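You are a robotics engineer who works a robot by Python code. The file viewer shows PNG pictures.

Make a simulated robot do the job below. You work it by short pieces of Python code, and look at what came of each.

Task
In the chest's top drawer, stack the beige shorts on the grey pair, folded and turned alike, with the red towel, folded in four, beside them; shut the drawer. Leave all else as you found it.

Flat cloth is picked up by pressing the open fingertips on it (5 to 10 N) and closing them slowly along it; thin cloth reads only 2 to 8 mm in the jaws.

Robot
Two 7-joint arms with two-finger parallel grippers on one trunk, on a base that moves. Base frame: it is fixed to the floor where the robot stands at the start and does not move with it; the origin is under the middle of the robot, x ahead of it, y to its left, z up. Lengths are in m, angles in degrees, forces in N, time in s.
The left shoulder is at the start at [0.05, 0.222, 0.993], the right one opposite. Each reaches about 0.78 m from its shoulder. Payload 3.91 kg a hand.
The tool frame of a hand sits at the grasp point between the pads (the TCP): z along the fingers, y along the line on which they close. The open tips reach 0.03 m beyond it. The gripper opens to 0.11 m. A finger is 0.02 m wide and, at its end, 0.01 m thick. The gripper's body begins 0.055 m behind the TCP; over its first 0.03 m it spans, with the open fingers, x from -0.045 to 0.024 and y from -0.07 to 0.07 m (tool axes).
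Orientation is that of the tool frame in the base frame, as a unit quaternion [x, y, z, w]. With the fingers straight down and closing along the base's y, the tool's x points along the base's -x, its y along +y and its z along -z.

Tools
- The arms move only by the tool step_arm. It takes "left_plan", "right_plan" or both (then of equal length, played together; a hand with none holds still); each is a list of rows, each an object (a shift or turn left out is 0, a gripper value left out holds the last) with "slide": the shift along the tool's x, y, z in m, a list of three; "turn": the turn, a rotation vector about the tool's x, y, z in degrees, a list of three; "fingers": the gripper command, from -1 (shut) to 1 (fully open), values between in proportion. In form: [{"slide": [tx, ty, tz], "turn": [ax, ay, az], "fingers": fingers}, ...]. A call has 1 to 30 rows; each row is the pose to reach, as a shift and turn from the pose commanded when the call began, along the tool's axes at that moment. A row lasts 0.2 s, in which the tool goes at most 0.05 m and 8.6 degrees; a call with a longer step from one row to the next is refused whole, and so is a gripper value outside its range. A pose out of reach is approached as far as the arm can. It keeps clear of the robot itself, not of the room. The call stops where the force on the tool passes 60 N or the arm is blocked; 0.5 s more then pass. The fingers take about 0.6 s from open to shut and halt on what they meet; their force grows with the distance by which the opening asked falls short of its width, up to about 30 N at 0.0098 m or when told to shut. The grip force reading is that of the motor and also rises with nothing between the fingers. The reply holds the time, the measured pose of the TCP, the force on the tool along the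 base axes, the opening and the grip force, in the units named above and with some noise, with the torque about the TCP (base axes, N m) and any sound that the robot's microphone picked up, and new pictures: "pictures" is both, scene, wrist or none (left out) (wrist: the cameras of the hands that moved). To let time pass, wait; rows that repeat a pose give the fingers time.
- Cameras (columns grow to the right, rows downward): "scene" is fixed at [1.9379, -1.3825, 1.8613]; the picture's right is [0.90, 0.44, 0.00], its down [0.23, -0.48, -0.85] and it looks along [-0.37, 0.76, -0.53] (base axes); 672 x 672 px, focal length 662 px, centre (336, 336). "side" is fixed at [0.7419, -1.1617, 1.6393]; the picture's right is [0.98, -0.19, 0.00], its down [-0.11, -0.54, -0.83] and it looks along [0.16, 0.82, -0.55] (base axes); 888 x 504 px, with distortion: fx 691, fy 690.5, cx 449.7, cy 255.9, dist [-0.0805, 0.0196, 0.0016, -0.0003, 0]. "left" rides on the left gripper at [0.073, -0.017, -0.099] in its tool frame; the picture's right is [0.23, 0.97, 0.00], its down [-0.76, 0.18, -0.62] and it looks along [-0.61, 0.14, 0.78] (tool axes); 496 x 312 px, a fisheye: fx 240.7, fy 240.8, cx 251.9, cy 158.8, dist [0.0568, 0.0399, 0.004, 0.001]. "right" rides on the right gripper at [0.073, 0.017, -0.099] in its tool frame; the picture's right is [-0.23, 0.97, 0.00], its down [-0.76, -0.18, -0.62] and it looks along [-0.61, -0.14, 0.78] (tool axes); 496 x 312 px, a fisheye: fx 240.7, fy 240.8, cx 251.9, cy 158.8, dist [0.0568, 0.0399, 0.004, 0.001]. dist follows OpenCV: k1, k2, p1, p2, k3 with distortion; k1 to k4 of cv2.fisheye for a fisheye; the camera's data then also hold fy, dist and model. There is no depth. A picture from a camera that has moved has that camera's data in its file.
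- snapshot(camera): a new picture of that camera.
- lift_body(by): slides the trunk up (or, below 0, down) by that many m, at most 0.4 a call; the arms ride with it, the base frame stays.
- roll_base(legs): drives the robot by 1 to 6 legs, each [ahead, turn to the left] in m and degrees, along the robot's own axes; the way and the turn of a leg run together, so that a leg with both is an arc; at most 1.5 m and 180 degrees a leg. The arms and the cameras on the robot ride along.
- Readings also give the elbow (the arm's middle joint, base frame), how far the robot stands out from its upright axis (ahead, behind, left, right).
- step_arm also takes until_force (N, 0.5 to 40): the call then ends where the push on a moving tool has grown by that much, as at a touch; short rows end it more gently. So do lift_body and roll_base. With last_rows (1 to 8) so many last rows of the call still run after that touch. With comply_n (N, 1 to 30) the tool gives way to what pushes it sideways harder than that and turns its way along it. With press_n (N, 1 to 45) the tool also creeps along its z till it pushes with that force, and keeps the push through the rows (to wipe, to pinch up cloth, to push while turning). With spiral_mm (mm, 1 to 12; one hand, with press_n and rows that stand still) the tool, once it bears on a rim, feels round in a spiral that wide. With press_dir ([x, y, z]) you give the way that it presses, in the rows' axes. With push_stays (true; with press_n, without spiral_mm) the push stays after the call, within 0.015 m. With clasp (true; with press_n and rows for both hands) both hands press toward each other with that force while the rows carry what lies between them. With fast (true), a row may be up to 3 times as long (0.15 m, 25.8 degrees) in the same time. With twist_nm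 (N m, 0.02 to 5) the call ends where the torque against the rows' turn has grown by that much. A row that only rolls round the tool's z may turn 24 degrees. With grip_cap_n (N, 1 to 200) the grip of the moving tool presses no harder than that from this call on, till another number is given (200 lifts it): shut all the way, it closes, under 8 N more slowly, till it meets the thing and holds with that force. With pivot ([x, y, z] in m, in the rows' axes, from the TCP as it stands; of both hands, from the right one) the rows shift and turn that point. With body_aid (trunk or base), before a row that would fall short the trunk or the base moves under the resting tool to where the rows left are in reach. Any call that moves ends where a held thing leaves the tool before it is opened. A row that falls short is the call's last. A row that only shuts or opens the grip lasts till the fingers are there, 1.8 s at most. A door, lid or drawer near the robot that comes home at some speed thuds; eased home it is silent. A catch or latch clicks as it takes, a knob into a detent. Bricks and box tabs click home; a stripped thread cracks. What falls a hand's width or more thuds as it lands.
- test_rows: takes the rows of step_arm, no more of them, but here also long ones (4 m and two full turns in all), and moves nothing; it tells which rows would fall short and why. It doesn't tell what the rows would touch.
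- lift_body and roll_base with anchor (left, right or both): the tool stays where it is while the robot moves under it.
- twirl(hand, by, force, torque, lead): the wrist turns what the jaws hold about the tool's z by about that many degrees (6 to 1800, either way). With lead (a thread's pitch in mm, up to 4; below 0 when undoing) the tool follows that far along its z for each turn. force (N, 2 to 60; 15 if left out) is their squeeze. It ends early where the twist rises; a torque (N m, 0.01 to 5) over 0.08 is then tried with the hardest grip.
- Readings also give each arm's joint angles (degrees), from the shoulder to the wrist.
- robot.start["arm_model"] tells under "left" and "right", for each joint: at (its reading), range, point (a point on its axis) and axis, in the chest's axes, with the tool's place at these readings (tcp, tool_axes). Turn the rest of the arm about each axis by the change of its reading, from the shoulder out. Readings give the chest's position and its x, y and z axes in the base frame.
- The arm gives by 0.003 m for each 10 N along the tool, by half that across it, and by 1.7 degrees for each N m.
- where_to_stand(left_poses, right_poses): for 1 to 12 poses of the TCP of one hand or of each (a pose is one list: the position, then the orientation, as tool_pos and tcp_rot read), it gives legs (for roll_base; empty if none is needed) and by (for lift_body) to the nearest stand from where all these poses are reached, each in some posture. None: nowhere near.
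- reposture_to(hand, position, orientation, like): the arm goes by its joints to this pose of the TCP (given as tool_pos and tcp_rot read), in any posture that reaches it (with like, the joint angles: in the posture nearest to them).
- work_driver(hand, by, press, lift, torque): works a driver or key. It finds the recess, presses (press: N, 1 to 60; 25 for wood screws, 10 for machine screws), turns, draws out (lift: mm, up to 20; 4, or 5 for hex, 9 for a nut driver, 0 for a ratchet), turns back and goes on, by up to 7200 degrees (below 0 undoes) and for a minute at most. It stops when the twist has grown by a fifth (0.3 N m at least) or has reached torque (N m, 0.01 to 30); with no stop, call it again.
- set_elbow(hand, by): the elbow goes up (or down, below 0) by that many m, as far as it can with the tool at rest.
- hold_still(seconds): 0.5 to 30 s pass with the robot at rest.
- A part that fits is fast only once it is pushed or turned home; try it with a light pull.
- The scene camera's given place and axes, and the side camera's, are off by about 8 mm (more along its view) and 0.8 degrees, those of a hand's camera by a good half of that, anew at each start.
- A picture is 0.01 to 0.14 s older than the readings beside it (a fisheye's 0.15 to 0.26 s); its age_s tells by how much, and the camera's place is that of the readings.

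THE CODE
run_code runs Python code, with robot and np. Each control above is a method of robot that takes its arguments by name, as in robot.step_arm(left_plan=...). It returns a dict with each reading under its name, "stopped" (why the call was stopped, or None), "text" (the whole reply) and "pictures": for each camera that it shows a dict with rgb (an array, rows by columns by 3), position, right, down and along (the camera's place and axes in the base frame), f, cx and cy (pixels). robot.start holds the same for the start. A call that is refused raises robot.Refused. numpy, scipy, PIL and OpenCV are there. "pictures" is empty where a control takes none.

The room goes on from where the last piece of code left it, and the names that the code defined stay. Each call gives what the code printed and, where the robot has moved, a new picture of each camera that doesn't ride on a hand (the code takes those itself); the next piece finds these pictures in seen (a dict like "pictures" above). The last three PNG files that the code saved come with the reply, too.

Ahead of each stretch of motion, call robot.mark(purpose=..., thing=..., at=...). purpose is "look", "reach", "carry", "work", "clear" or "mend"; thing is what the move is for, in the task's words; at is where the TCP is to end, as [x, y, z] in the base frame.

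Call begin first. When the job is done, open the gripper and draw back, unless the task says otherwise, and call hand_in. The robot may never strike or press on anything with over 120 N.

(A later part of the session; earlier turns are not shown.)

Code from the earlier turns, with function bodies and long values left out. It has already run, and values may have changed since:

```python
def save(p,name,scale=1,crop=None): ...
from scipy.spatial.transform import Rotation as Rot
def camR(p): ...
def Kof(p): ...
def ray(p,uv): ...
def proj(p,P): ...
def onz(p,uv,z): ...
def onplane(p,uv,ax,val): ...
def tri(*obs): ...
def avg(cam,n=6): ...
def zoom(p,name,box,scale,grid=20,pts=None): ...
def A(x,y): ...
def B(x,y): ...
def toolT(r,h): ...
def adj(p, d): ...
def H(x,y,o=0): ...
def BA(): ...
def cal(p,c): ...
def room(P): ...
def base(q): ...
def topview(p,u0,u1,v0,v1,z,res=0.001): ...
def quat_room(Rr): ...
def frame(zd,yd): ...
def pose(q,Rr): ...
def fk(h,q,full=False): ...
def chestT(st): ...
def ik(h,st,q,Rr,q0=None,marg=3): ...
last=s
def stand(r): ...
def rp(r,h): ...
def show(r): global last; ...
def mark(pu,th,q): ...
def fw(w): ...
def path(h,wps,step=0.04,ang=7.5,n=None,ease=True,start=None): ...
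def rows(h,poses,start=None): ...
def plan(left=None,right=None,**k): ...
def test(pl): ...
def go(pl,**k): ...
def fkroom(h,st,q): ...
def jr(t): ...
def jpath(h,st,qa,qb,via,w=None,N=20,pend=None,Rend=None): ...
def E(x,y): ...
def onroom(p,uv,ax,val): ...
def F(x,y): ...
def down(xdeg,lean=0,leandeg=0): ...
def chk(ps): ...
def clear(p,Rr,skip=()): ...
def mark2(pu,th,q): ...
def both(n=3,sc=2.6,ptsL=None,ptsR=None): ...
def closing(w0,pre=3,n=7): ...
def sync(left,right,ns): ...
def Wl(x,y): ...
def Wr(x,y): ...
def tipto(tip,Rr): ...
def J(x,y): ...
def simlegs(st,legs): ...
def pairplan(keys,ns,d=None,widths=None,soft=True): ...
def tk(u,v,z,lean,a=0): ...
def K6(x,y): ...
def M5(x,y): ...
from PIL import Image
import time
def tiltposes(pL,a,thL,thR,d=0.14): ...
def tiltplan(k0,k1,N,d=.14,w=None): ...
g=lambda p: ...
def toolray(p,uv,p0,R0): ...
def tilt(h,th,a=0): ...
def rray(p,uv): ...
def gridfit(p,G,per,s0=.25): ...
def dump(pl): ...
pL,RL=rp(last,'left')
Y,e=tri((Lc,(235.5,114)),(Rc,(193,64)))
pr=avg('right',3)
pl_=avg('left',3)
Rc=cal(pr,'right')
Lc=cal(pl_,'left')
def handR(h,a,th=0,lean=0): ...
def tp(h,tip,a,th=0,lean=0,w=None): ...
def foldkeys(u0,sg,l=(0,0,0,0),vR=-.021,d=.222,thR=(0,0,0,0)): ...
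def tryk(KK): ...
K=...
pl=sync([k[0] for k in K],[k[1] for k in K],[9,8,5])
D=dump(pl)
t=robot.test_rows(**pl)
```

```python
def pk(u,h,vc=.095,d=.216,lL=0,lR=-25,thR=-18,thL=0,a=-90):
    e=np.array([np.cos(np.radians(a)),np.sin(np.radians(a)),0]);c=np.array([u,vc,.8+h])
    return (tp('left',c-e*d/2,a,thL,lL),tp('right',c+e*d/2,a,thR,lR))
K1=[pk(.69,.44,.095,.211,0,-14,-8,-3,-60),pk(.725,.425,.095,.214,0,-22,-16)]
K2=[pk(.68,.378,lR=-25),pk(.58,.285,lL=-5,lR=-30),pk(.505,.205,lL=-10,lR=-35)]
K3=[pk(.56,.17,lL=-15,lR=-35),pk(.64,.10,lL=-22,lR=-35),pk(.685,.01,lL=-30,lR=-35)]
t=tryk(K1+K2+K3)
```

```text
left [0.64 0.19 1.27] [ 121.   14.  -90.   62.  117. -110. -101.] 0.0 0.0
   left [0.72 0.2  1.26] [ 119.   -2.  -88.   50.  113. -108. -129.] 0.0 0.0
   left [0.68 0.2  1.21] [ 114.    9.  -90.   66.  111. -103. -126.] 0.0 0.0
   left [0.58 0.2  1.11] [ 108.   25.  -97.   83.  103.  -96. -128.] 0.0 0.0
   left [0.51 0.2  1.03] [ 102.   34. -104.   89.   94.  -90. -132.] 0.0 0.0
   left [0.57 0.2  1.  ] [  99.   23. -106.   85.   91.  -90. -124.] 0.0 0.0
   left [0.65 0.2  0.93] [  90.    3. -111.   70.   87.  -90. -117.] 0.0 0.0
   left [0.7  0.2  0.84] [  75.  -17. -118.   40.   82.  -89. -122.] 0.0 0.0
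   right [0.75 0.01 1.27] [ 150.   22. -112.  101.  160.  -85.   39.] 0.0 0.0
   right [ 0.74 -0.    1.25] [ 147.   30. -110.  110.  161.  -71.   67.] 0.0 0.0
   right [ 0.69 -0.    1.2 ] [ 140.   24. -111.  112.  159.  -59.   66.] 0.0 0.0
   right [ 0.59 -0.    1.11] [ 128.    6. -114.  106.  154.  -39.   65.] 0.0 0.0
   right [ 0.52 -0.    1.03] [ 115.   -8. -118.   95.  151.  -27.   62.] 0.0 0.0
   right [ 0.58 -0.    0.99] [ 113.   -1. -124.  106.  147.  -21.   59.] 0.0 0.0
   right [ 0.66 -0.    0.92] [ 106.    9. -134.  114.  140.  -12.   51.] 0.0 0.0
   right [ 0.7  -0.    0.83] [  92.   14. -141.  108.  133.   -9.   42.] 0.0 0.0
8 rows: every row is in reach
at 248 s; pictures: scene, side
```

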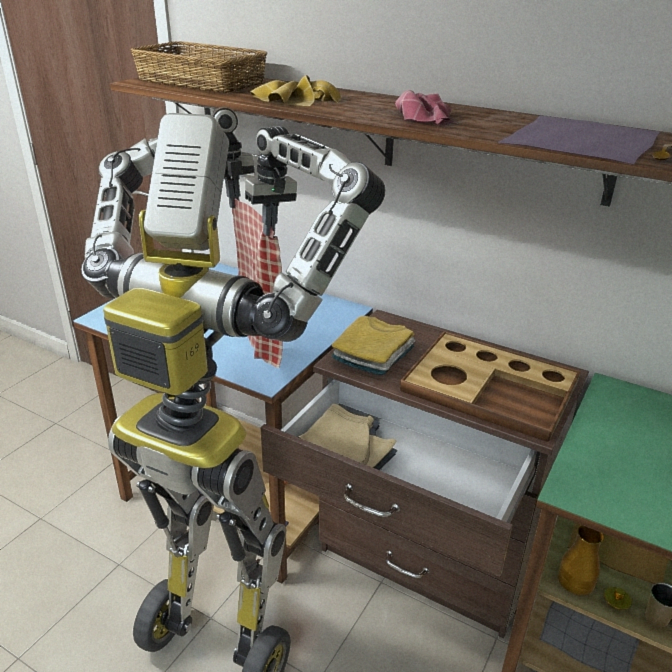

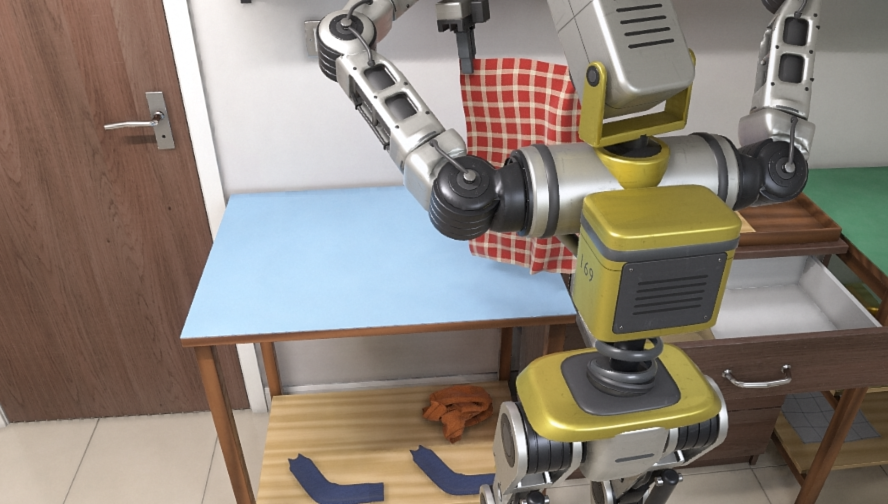

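```python
def runk(KK,ns,**kw):
    pl=sync([k[0] for k in KK],[k[1] for k in KK],ns);D=dump(pl)
    print([round(float(np.linalg.norm(a[0]+a[1][:,2]*.03-b[0]-b[1][:,2]*.03)),3) for a,b in zip(D['left'],D['right'])])
    t=robot.test_rows(**pl)
    if 'every row' not in t['text']: print(t['text']);return None
    return go(pl,**kw)
mark('mend','red towel',K1[-1][1][0])
r=runk(K1,[6,7])
time.sleep(1.5)
ps=avg('side',3);pc=avg('scene',3)
zoom(ps,'s.png',(460,20,620,320),3.3);zoom(pc,'c.png',(205,170,365,400),4.4)
L,R=both()
```

```text
left steps (np.float64(0.014), np.float64(5.1)) clear (0.369, 'shirts')
right steps (np.float64(0.007), np.float64(5.1)) clear (0.411, 'table')
[0.212, 0.211, 0.211, 0.211, 0.211, 0.211, 0.21, 0.21, 0.21, 0.211, 0.212, 0.213, 0.214]
t 251.5 stopped None stand (np.float64(0.7415), np.float64(-0.2738), np.float64(94.97), 1.2024)
left [0.7223 0.2048 1.2532] z [-0.  0. -1.] y [ 1.  0. -0.] F [-0.7 -0.3  0.3] w 0.0019 g 29.7 q [ 119.   -3.  -90.   48.  113. -108. -130.]
right [ 0.7382 -0.0044  1.2519] z [-0.35 -0.28 -0.89] y [-0.93 -0.01  0.37] F [ 0.5 -1.7  2.1] w 0.0019 g 30.3 q [132.  33. -93. 109. 149. -78.  78.]
["left joints allow a turn about the tool's z of: [40.0, -320.0]", "right joints allow a turn about the tool's z of: [100.0, -280.0]", 'stops so far: 1']
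at 253 s; pictures: scene, side, s.png, c.png, a.png
```

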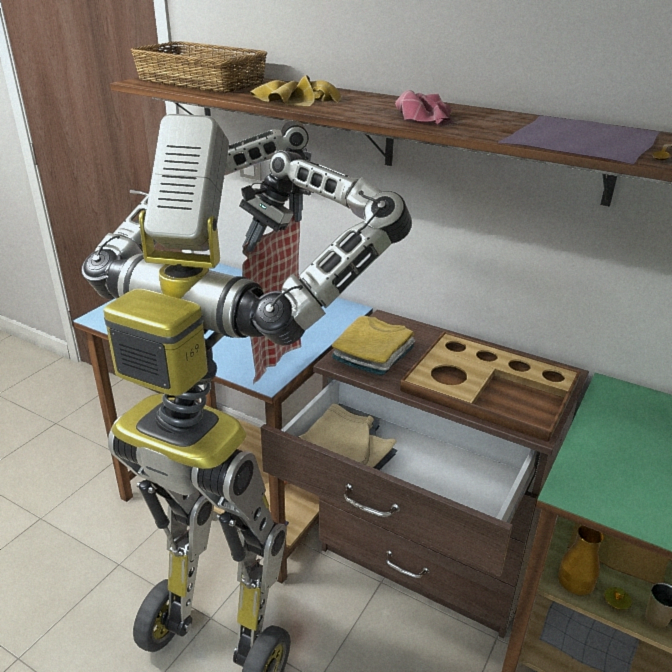

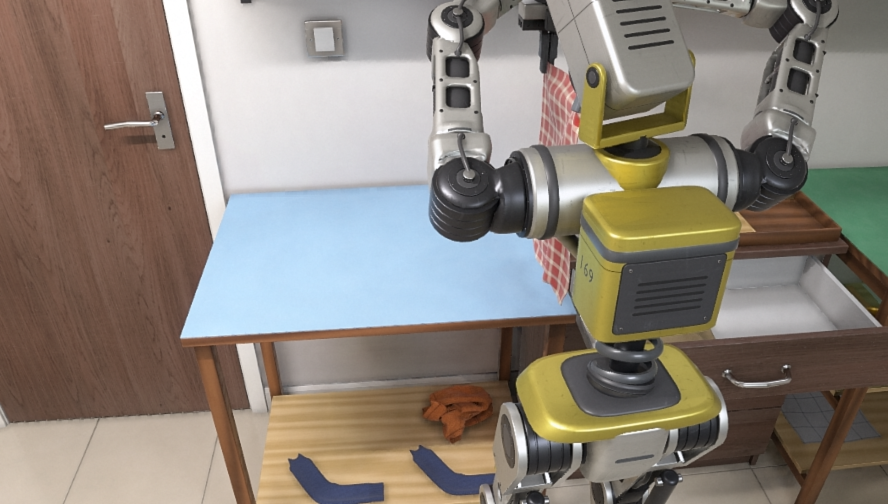

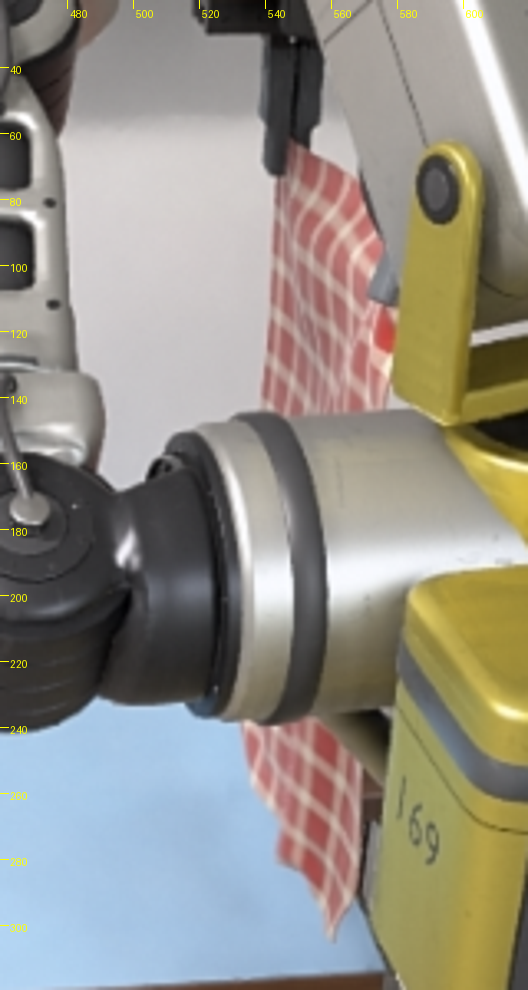

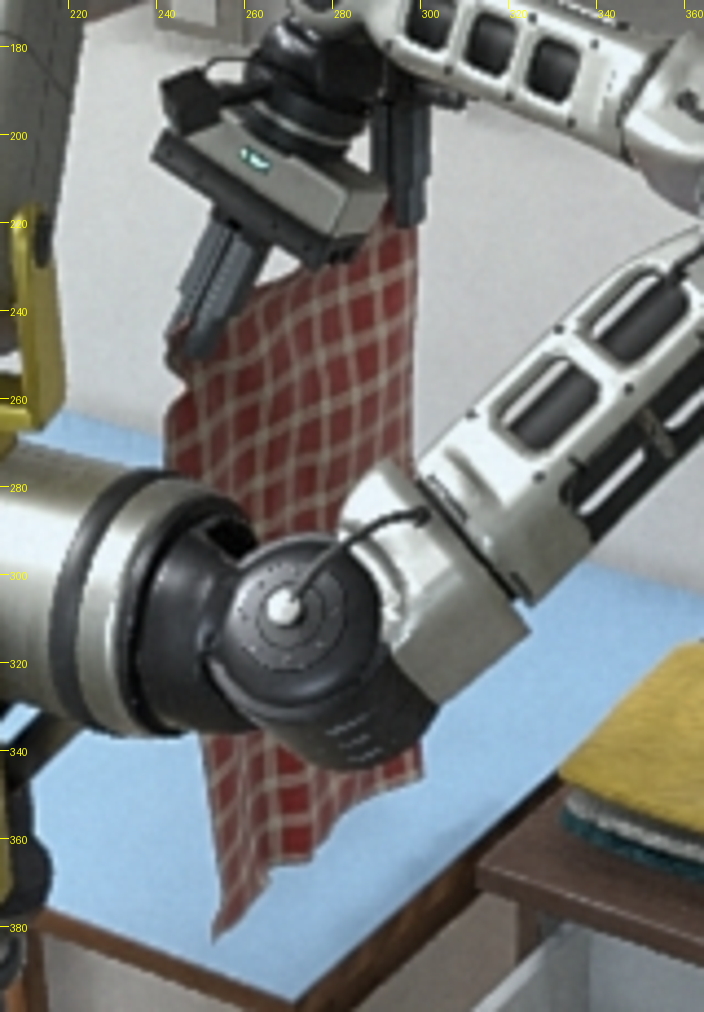

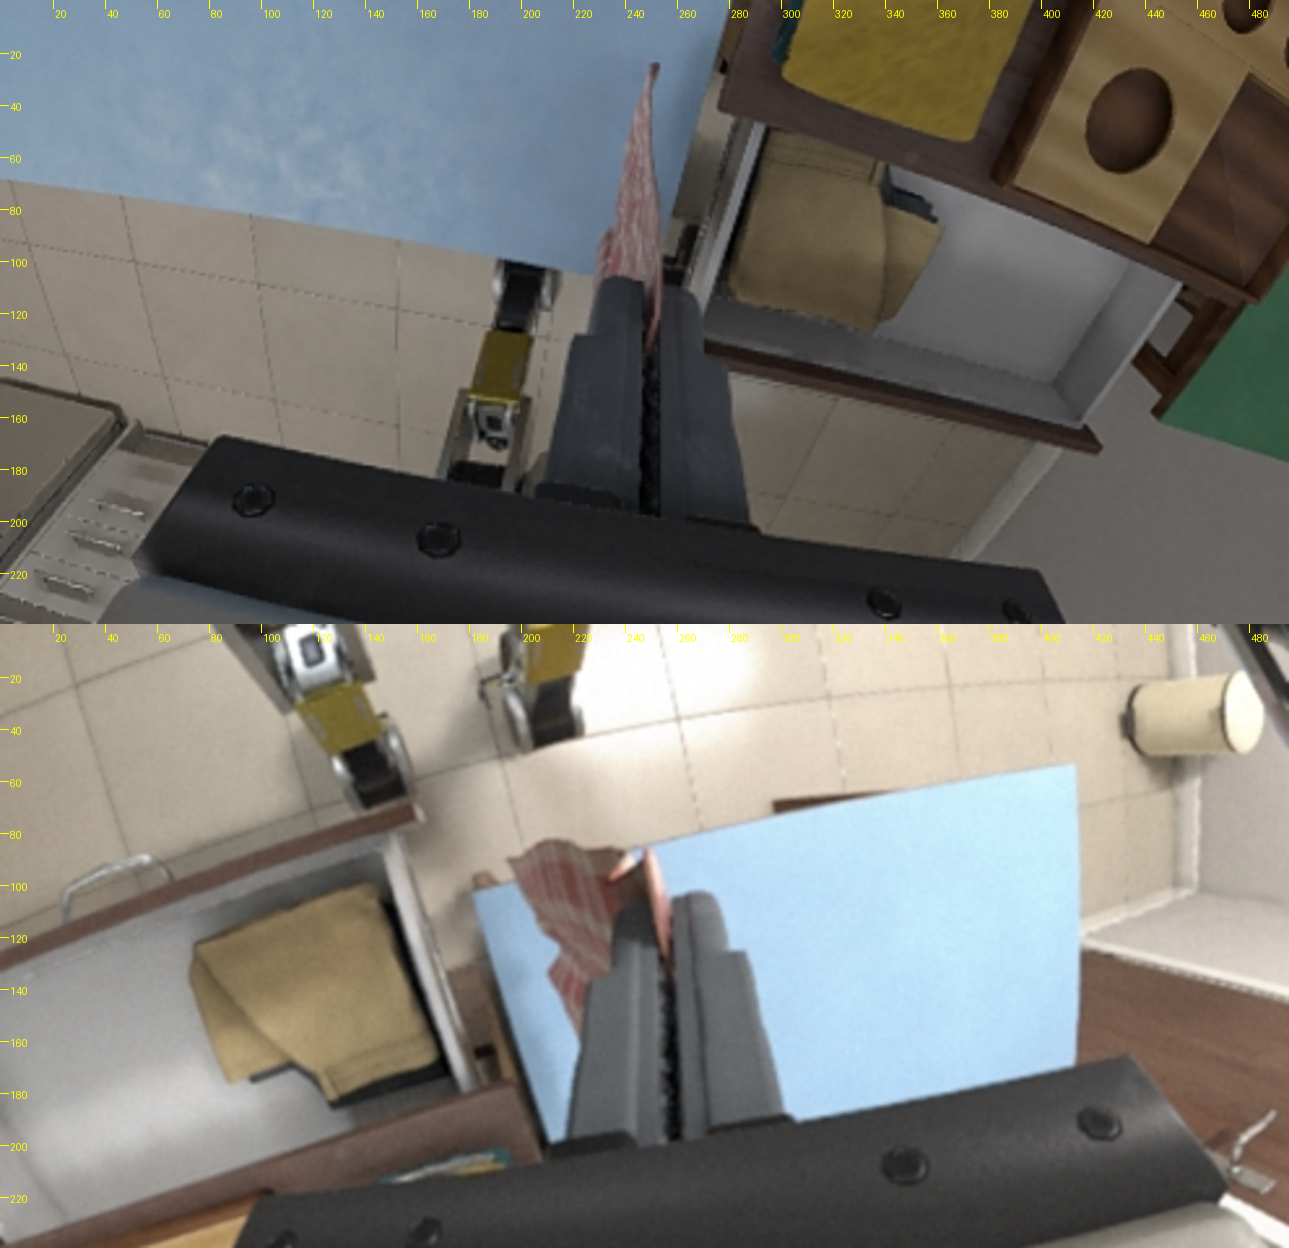

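```python
ps=avg('side',4);pc=avg('scene',4);S=cal(ps,'side');C=cal(pc,'scene');Rc=cal(avg('right',3),'right');Lc=cal(avg('left',3),'left')
for nm,o in(('near',[(S,(560,304)),(C,(253,383))]),('near+R',[(S,(560,304)),(C,(253,383)),(Rc,(194.5,90))]),('far',[(S,(536,257)),(C,(301,346))]),('far+L',[(S,(536,257)),(C,(301,346)),(Lc,(252,24))])):
    Y,e=tri(*o);print(nm,room(Y).round(3),e)
for h in('left','right'):
    p,R_=rp(last,h);print(h,(p+R_[:,2]*.03).round(3))
```

```text
near [ 0.729 -0.023  0.843] [0.0001, 0.0001]
near+R [ 0.733 -0.025  0.844] [0.0046, 0.002, 0.0062]
far [0.729 0.206 0.819] [0.0151, 0.0151]
far+L [0.726 0.212 0.815] [0.0162, 0.0147, 0.0039]
left [0.722 0.205 1.223]
right [ 0.728 -0.013  1.225]
at 253 s; pictures: none, as the robot has not moved
```

```python
def pk2(u,h,dz=-.01,du=0,**k):
    l,r_=pk(u,h,**k);return (l,(r_[0]+[du,0,dz],r_[1],r_[2]))
K2=[pk2(.70,.385,vc=.091,lR=-24),pk2(.60,.295,vc=.09,lL=-4,lR=-29),pk2(.497,.205,vc=.09,lL=-9,lR=-34)]
mark('work','red towel',K2[-1][1][0])
r=runk(K2,[3,6,6])
ps=avg('side',4);pc=avg('scene',4);S=cal(ps,'side');C=cal(pc,'scene')
zoom(ps,'s.png',(400,200,600,340),5.5)
L,R=both()
a=topview(cal(L,'left'),.40,.80,-.08,.30,.802,.0007);b=topview(cal(R,'right'),.40,.80,-.08,.30,.802,.0007)
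im=Image.new('RGB',(a.width*2,a.height));im.paste(a,(0,0));im.paste(b,(a.width,0));im.save('t.png')
```

```text
left steps (np.float64(0.024), np.float64(0.8)) clear (0.202, 'table')
right steps (np.float64(0.023), np.float64(1.0)) clear (0.175, 'table')
[0.217, 0.216, 0.216, 0.216, 0.216, 0.216, 0.216, 0.216, 0.216, 0.216, 0.216, 0.216, 0.216, 0.216, 0.216]
t 256.8 stopped None stand (np.float64(0.7415), np.float64(-0.2738), np.float64(94.97), 1.2029)
left [0.5014 0.1975 1.0343] z [-0.16  0.   -0.99] y [ 0.99 -0.   -0.16] F [-0.5 -0.4 -1.1] w 0.0019 g 30.0 q [ 104.   36. -106.   89.   95.  -89. -133.]
right [ 0.5127 -0.0083  1.0187] z [-0.54 -0.3  -0.79] y [-0.83  0.    0.56] F [0.3 0.7 2.9] w 0.0019 g 29.9 q [ 104.   -6. -110.   94.  126.  -34.   79.]
["left joints allow a turn about the tool's z of: [40.0, -310.0]", "right joints allow a turn about the tool's z of: [120.0, -260.0]", 'stops so far: 1']
at 258 s; pictures: scene, side, s.png, a.png, t.png
```

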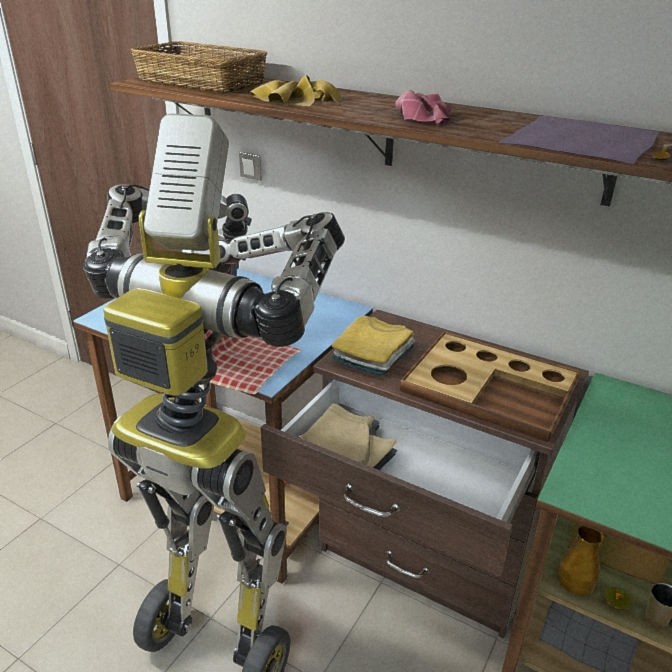

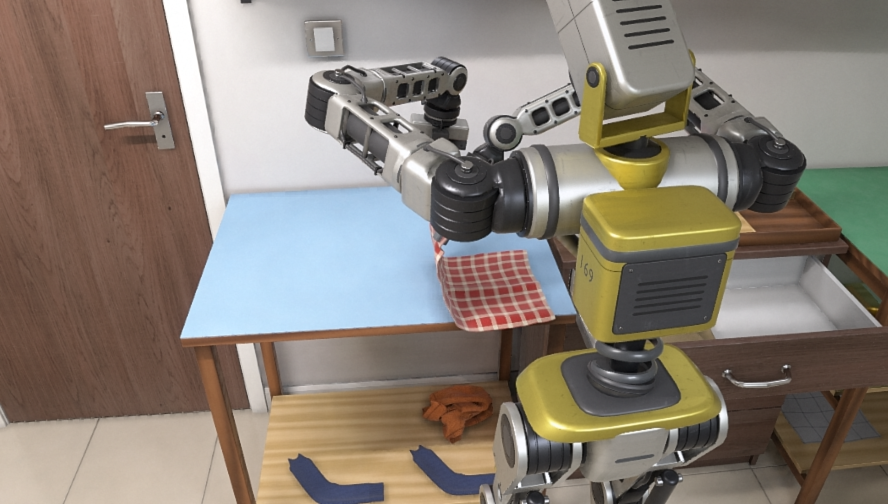

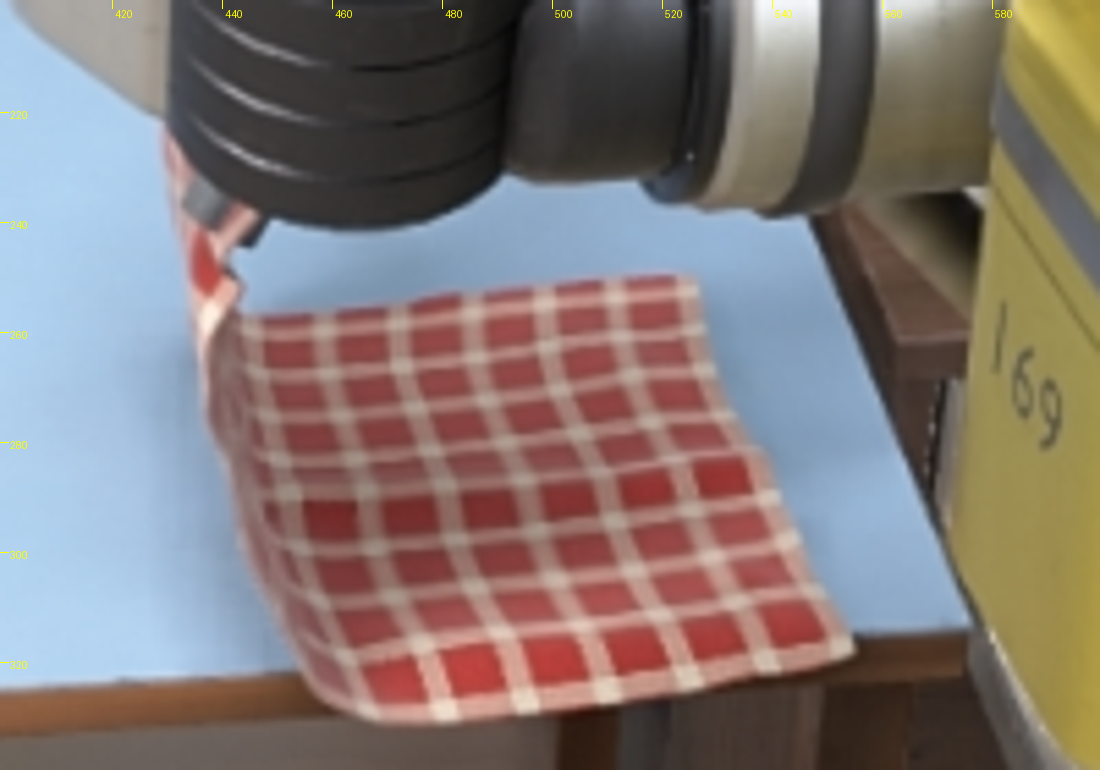

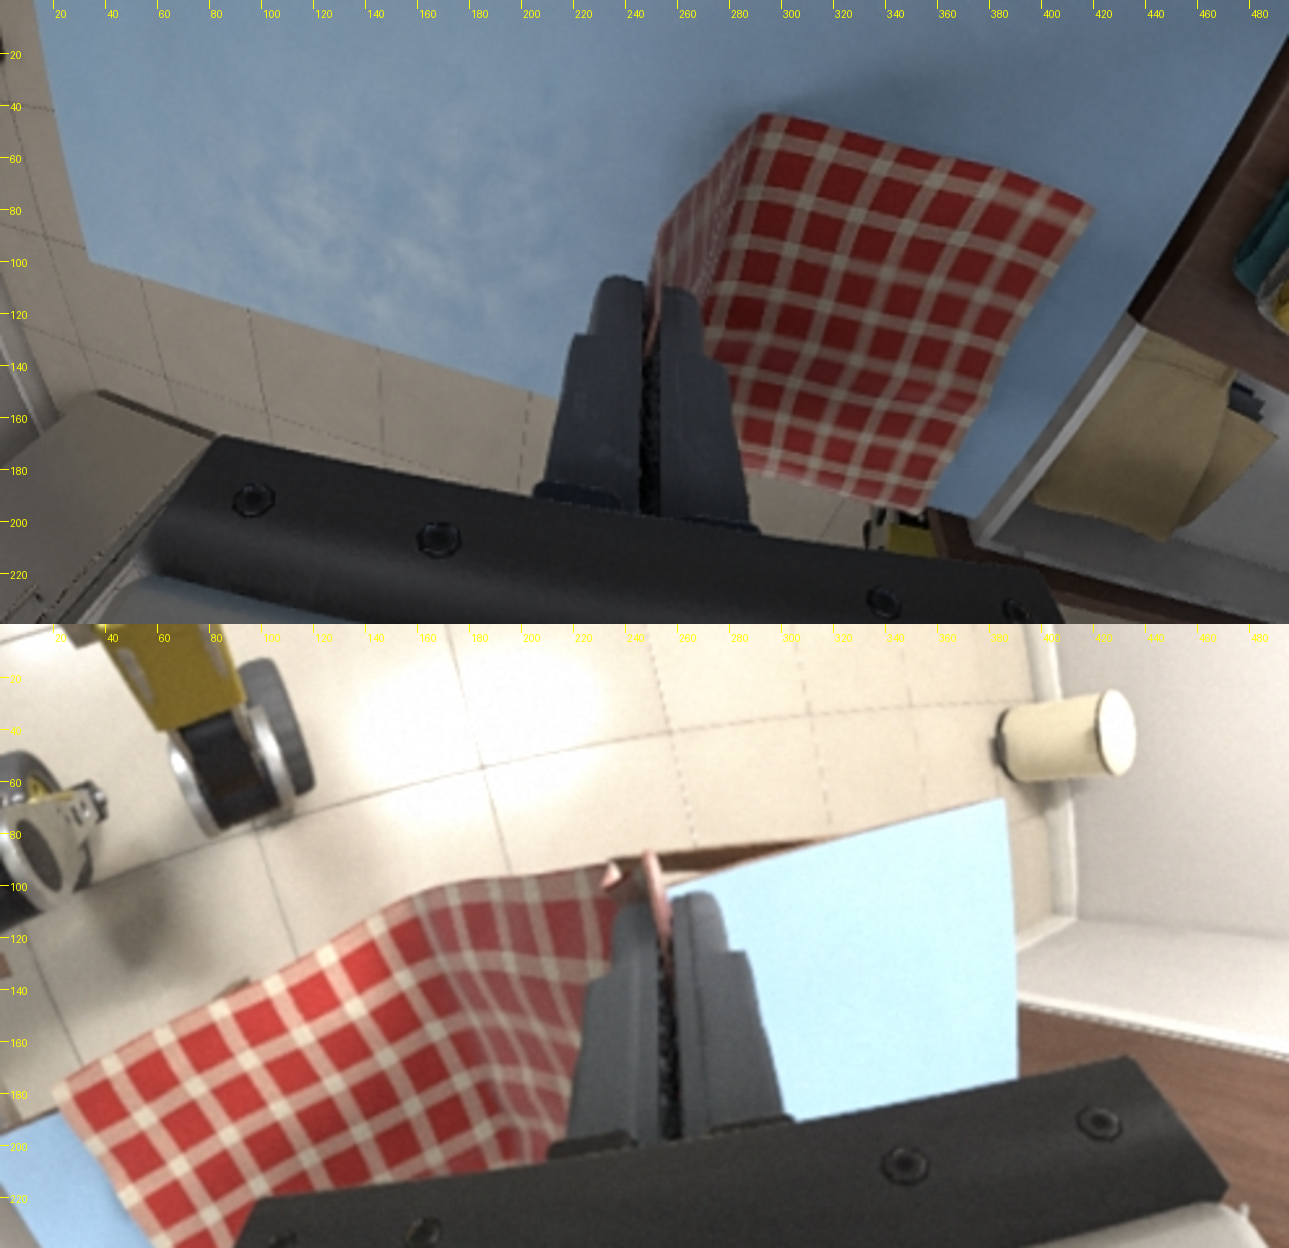

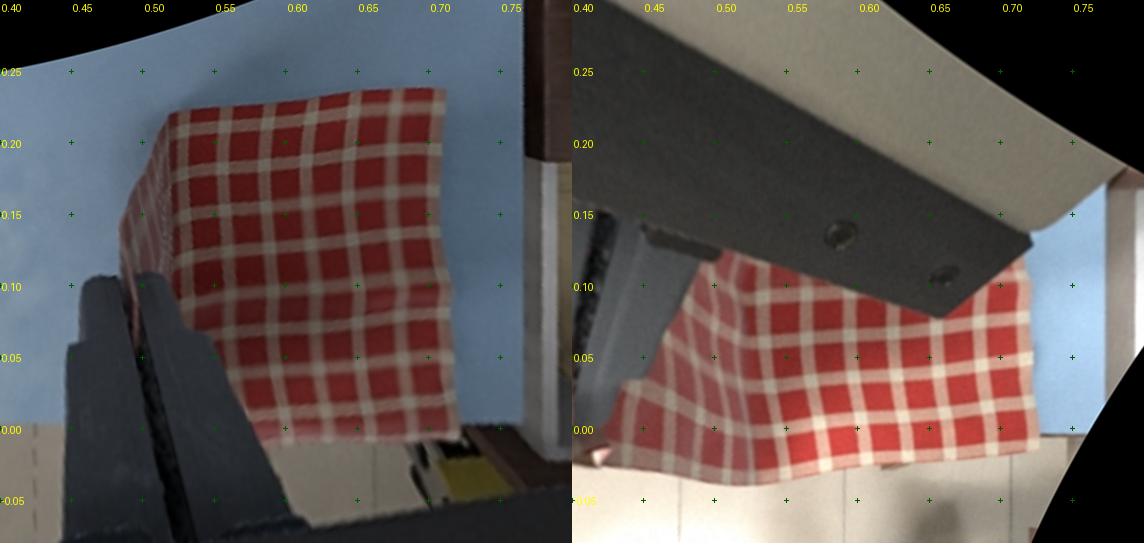

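```python
K2=[pk2(.535,.335,dz=0,vc=.078,lL=-7,lR=-32),pk2(.468,.205,dz=0,vc=.083,lL=-9,lR=-37)]
mark('work','red towel',K2[-1][1][0])
r=runk(K2,[6,6])
def tops(u0=.40,u1=.80,v0=-.08,v1=.30,z=.802,res=.0007,name='t.png'):
    L,R=both()
    a=topview(cal(L,'left'),u0,u1,v0,v1,z,res);b=topview(cal(R,'right'),u0,u1,v0,v1,z,res)
    im=Image.new('RGB',(a.width*2,a.height));im.paste(a,(0,0));im.paste(b,(a.width,0));im.save(name);return L,R
ps=avg('side',4);S=cal(ps,'side')
zoom(ps,'s.png',(400,200,600,340),5.5)
L,R=tops()
```

```text
left steps (np.float64(0.044), np.float64(0.4)) clear (0.202, 'table')
right steps (np.float64(0.045), np.float64(0.8)) clear (0.184, 'table')
[0.215, 0.215, 0.216, 0.216, 0.216, 0.216, 0.216, 0.216, 0.216, 0.216, 0.216, 0.216]
t 260.8 stopped None stand (np.float64(0.7416), np.float64(-0.2739), np.float64(94.87), 1.2044)
left [0.4728 0.1909 1.0345] z [-0.15  0.   -0.99] y [ 0.99  0.01 -0.15] F [-0.3 -1.1  0.9] w 0.0019 g 30.2 q [ 104.   40. -106.   92.   94.  -89. -135.]
right [ 0.4857 -0.0158  1.0277] z [-0.57 -0.31 -0.76] y [-0.8  0.   0.6] F [0.6 1.2 3.8] w 0.0019 g 30.0 q [ 103.   -9. -108.   90.  127.  -33.   78.]
["left joints allow a turn about the tool's z of: [30.0, -310.0]", "right joints allow a turn about the tool's z of: [120.0, -260.0]", 'stops so far: 1']
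at 262 s; pictures: scene, side, s.png, a.png, t.png
```

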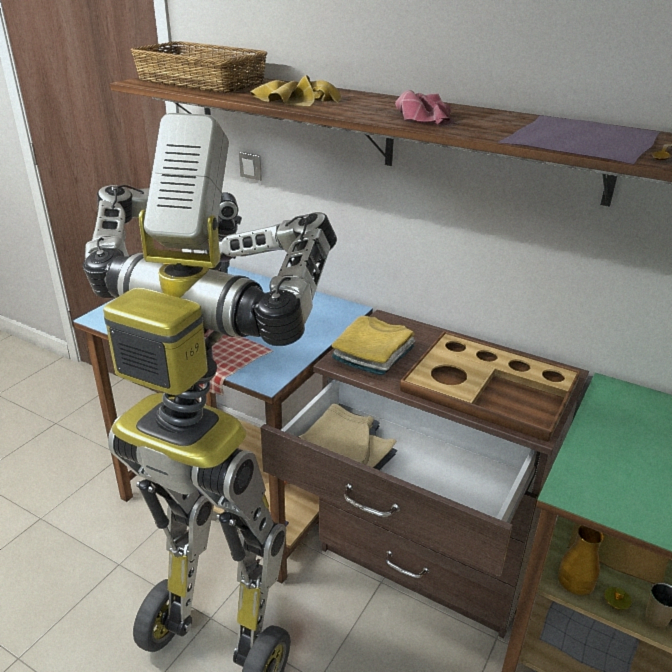

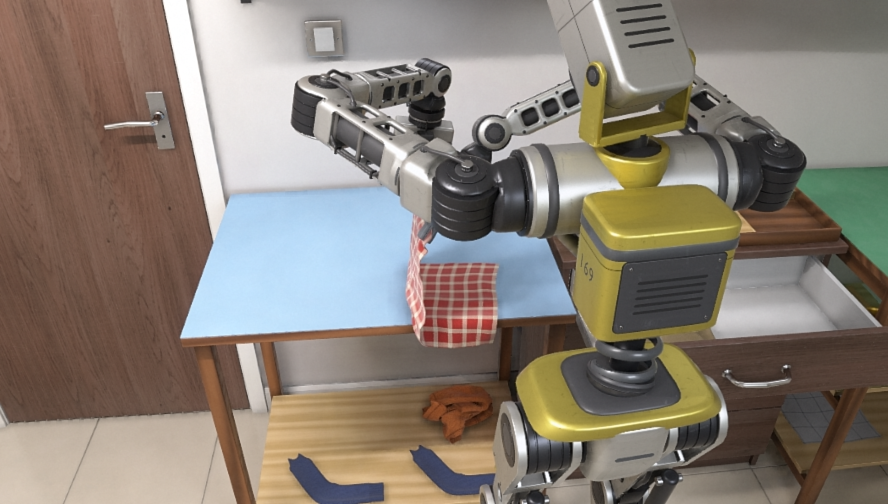

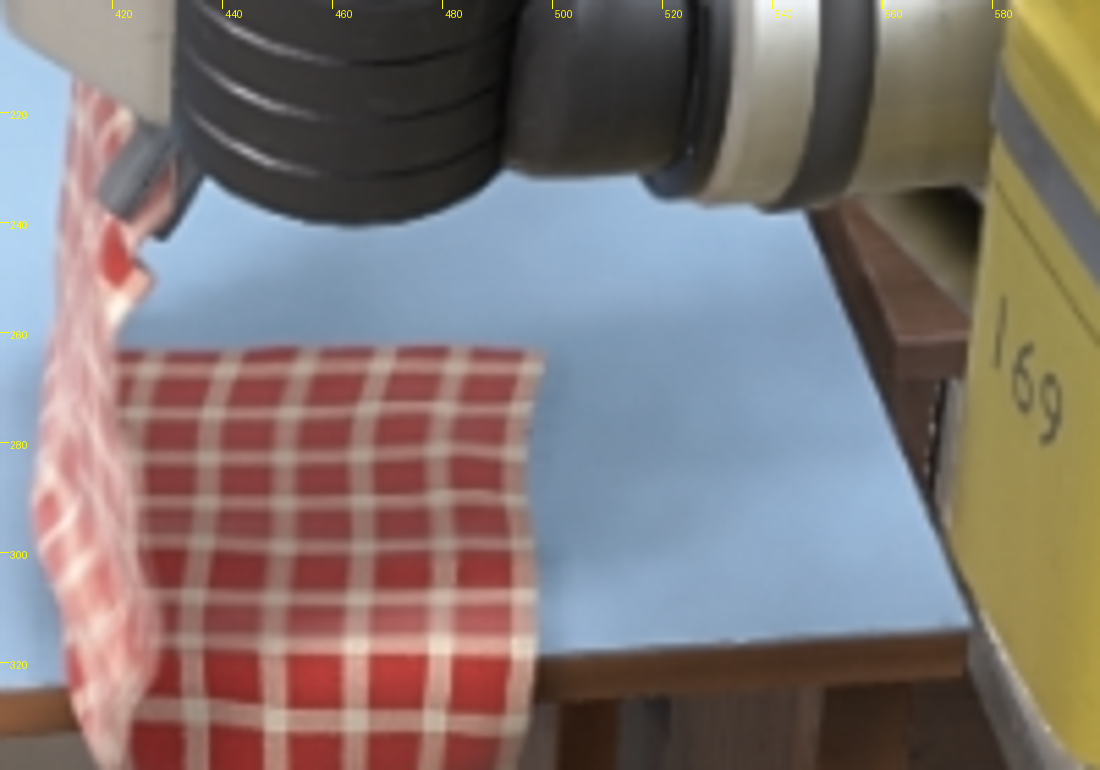

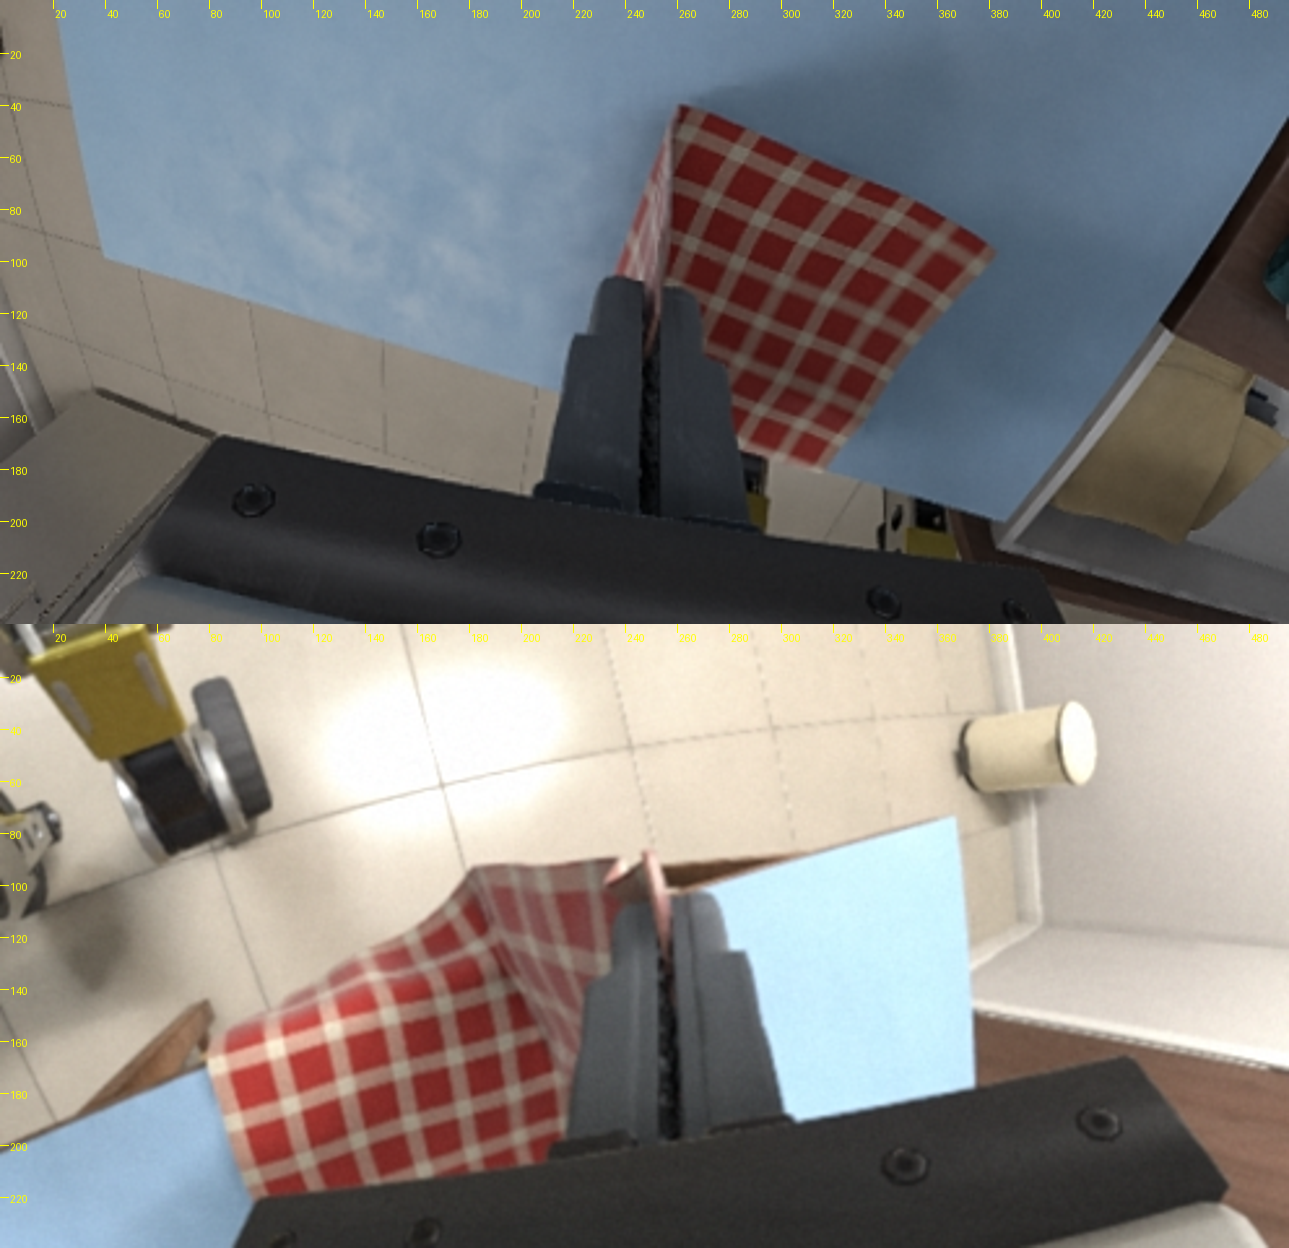

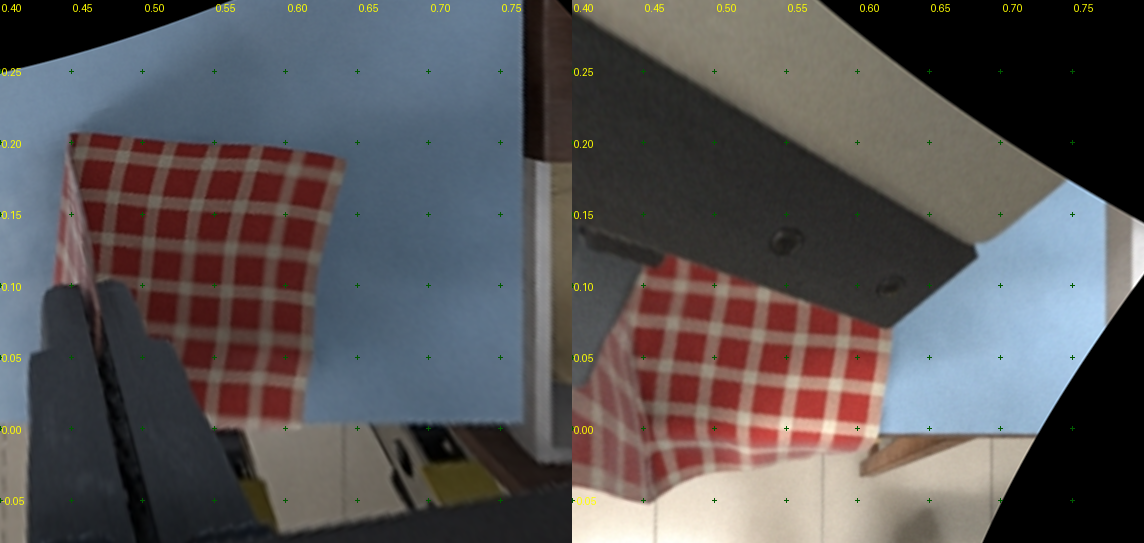

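```python
K2=[pk2(.60,.345,dz=-.002,vc=.086,d=.215,lL=-4,lR=-28),pk2(.70,.425,dz=-.002,vc=.085,d=.215,lL=0,lR=-22,thR=-17)]
mark('mend','red towel',K2[-1][1][0])
r=runk(K2,[6,6])
time.sleep(2.5)
ps=avg('side',4);pc=avg('scene',4);S=cal(ps,'side');C=cal(pc,'scene')
zoom(ps,'s.png',(480,220,600,330),7,grid=10);zoom(pc,'c.png',(215,320,325,400),8,grid=10)
L,R=both()
```

```text
left steps (np.float64(0.037), np.float64(0.8)) clear (0.23, 'table')
right steps (np.float64(0.036), np.float64(1.5)) clear (0.212, 'table')
[0.216, 0.216, 0.215, 0.215, 0.215, 0.215, 0.215, 0.215, 0.215, 0.215, 0.215, 0.215]
t 265.1 stopped None stand (np.float64(0.7415), np.float64(-0.2738), np.float64(94.97), 1.2035)
left [0.7001 0.1933 1.2551] z [-0.01 -0.   -1.  ] y [ 1.   -0.   -0.01] F [-1.1 -0.7 -0.9] w 0.0019 g 29.6 q [ 120.    3.  -90.   56.  114. -108. -128.]
right [ 0.71   -0.012   1.2496] z [-0.35 -0.3  -0.89] y [-0.93 -0.01  0.37] F [-1.4 -1.   2.3] w 0.0019 g 30.2 q [130.  28. -91. 108. 148. -76.  81.]
["left joints allow a turn about the tool's z of: [40.0, -320.0]", "right joints allow a turn about the tool's z of: [100.0, -280.0]", 'stops so far: 1']
at 267 s; pictures: scene, side, s.png, c.png, a.png
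```

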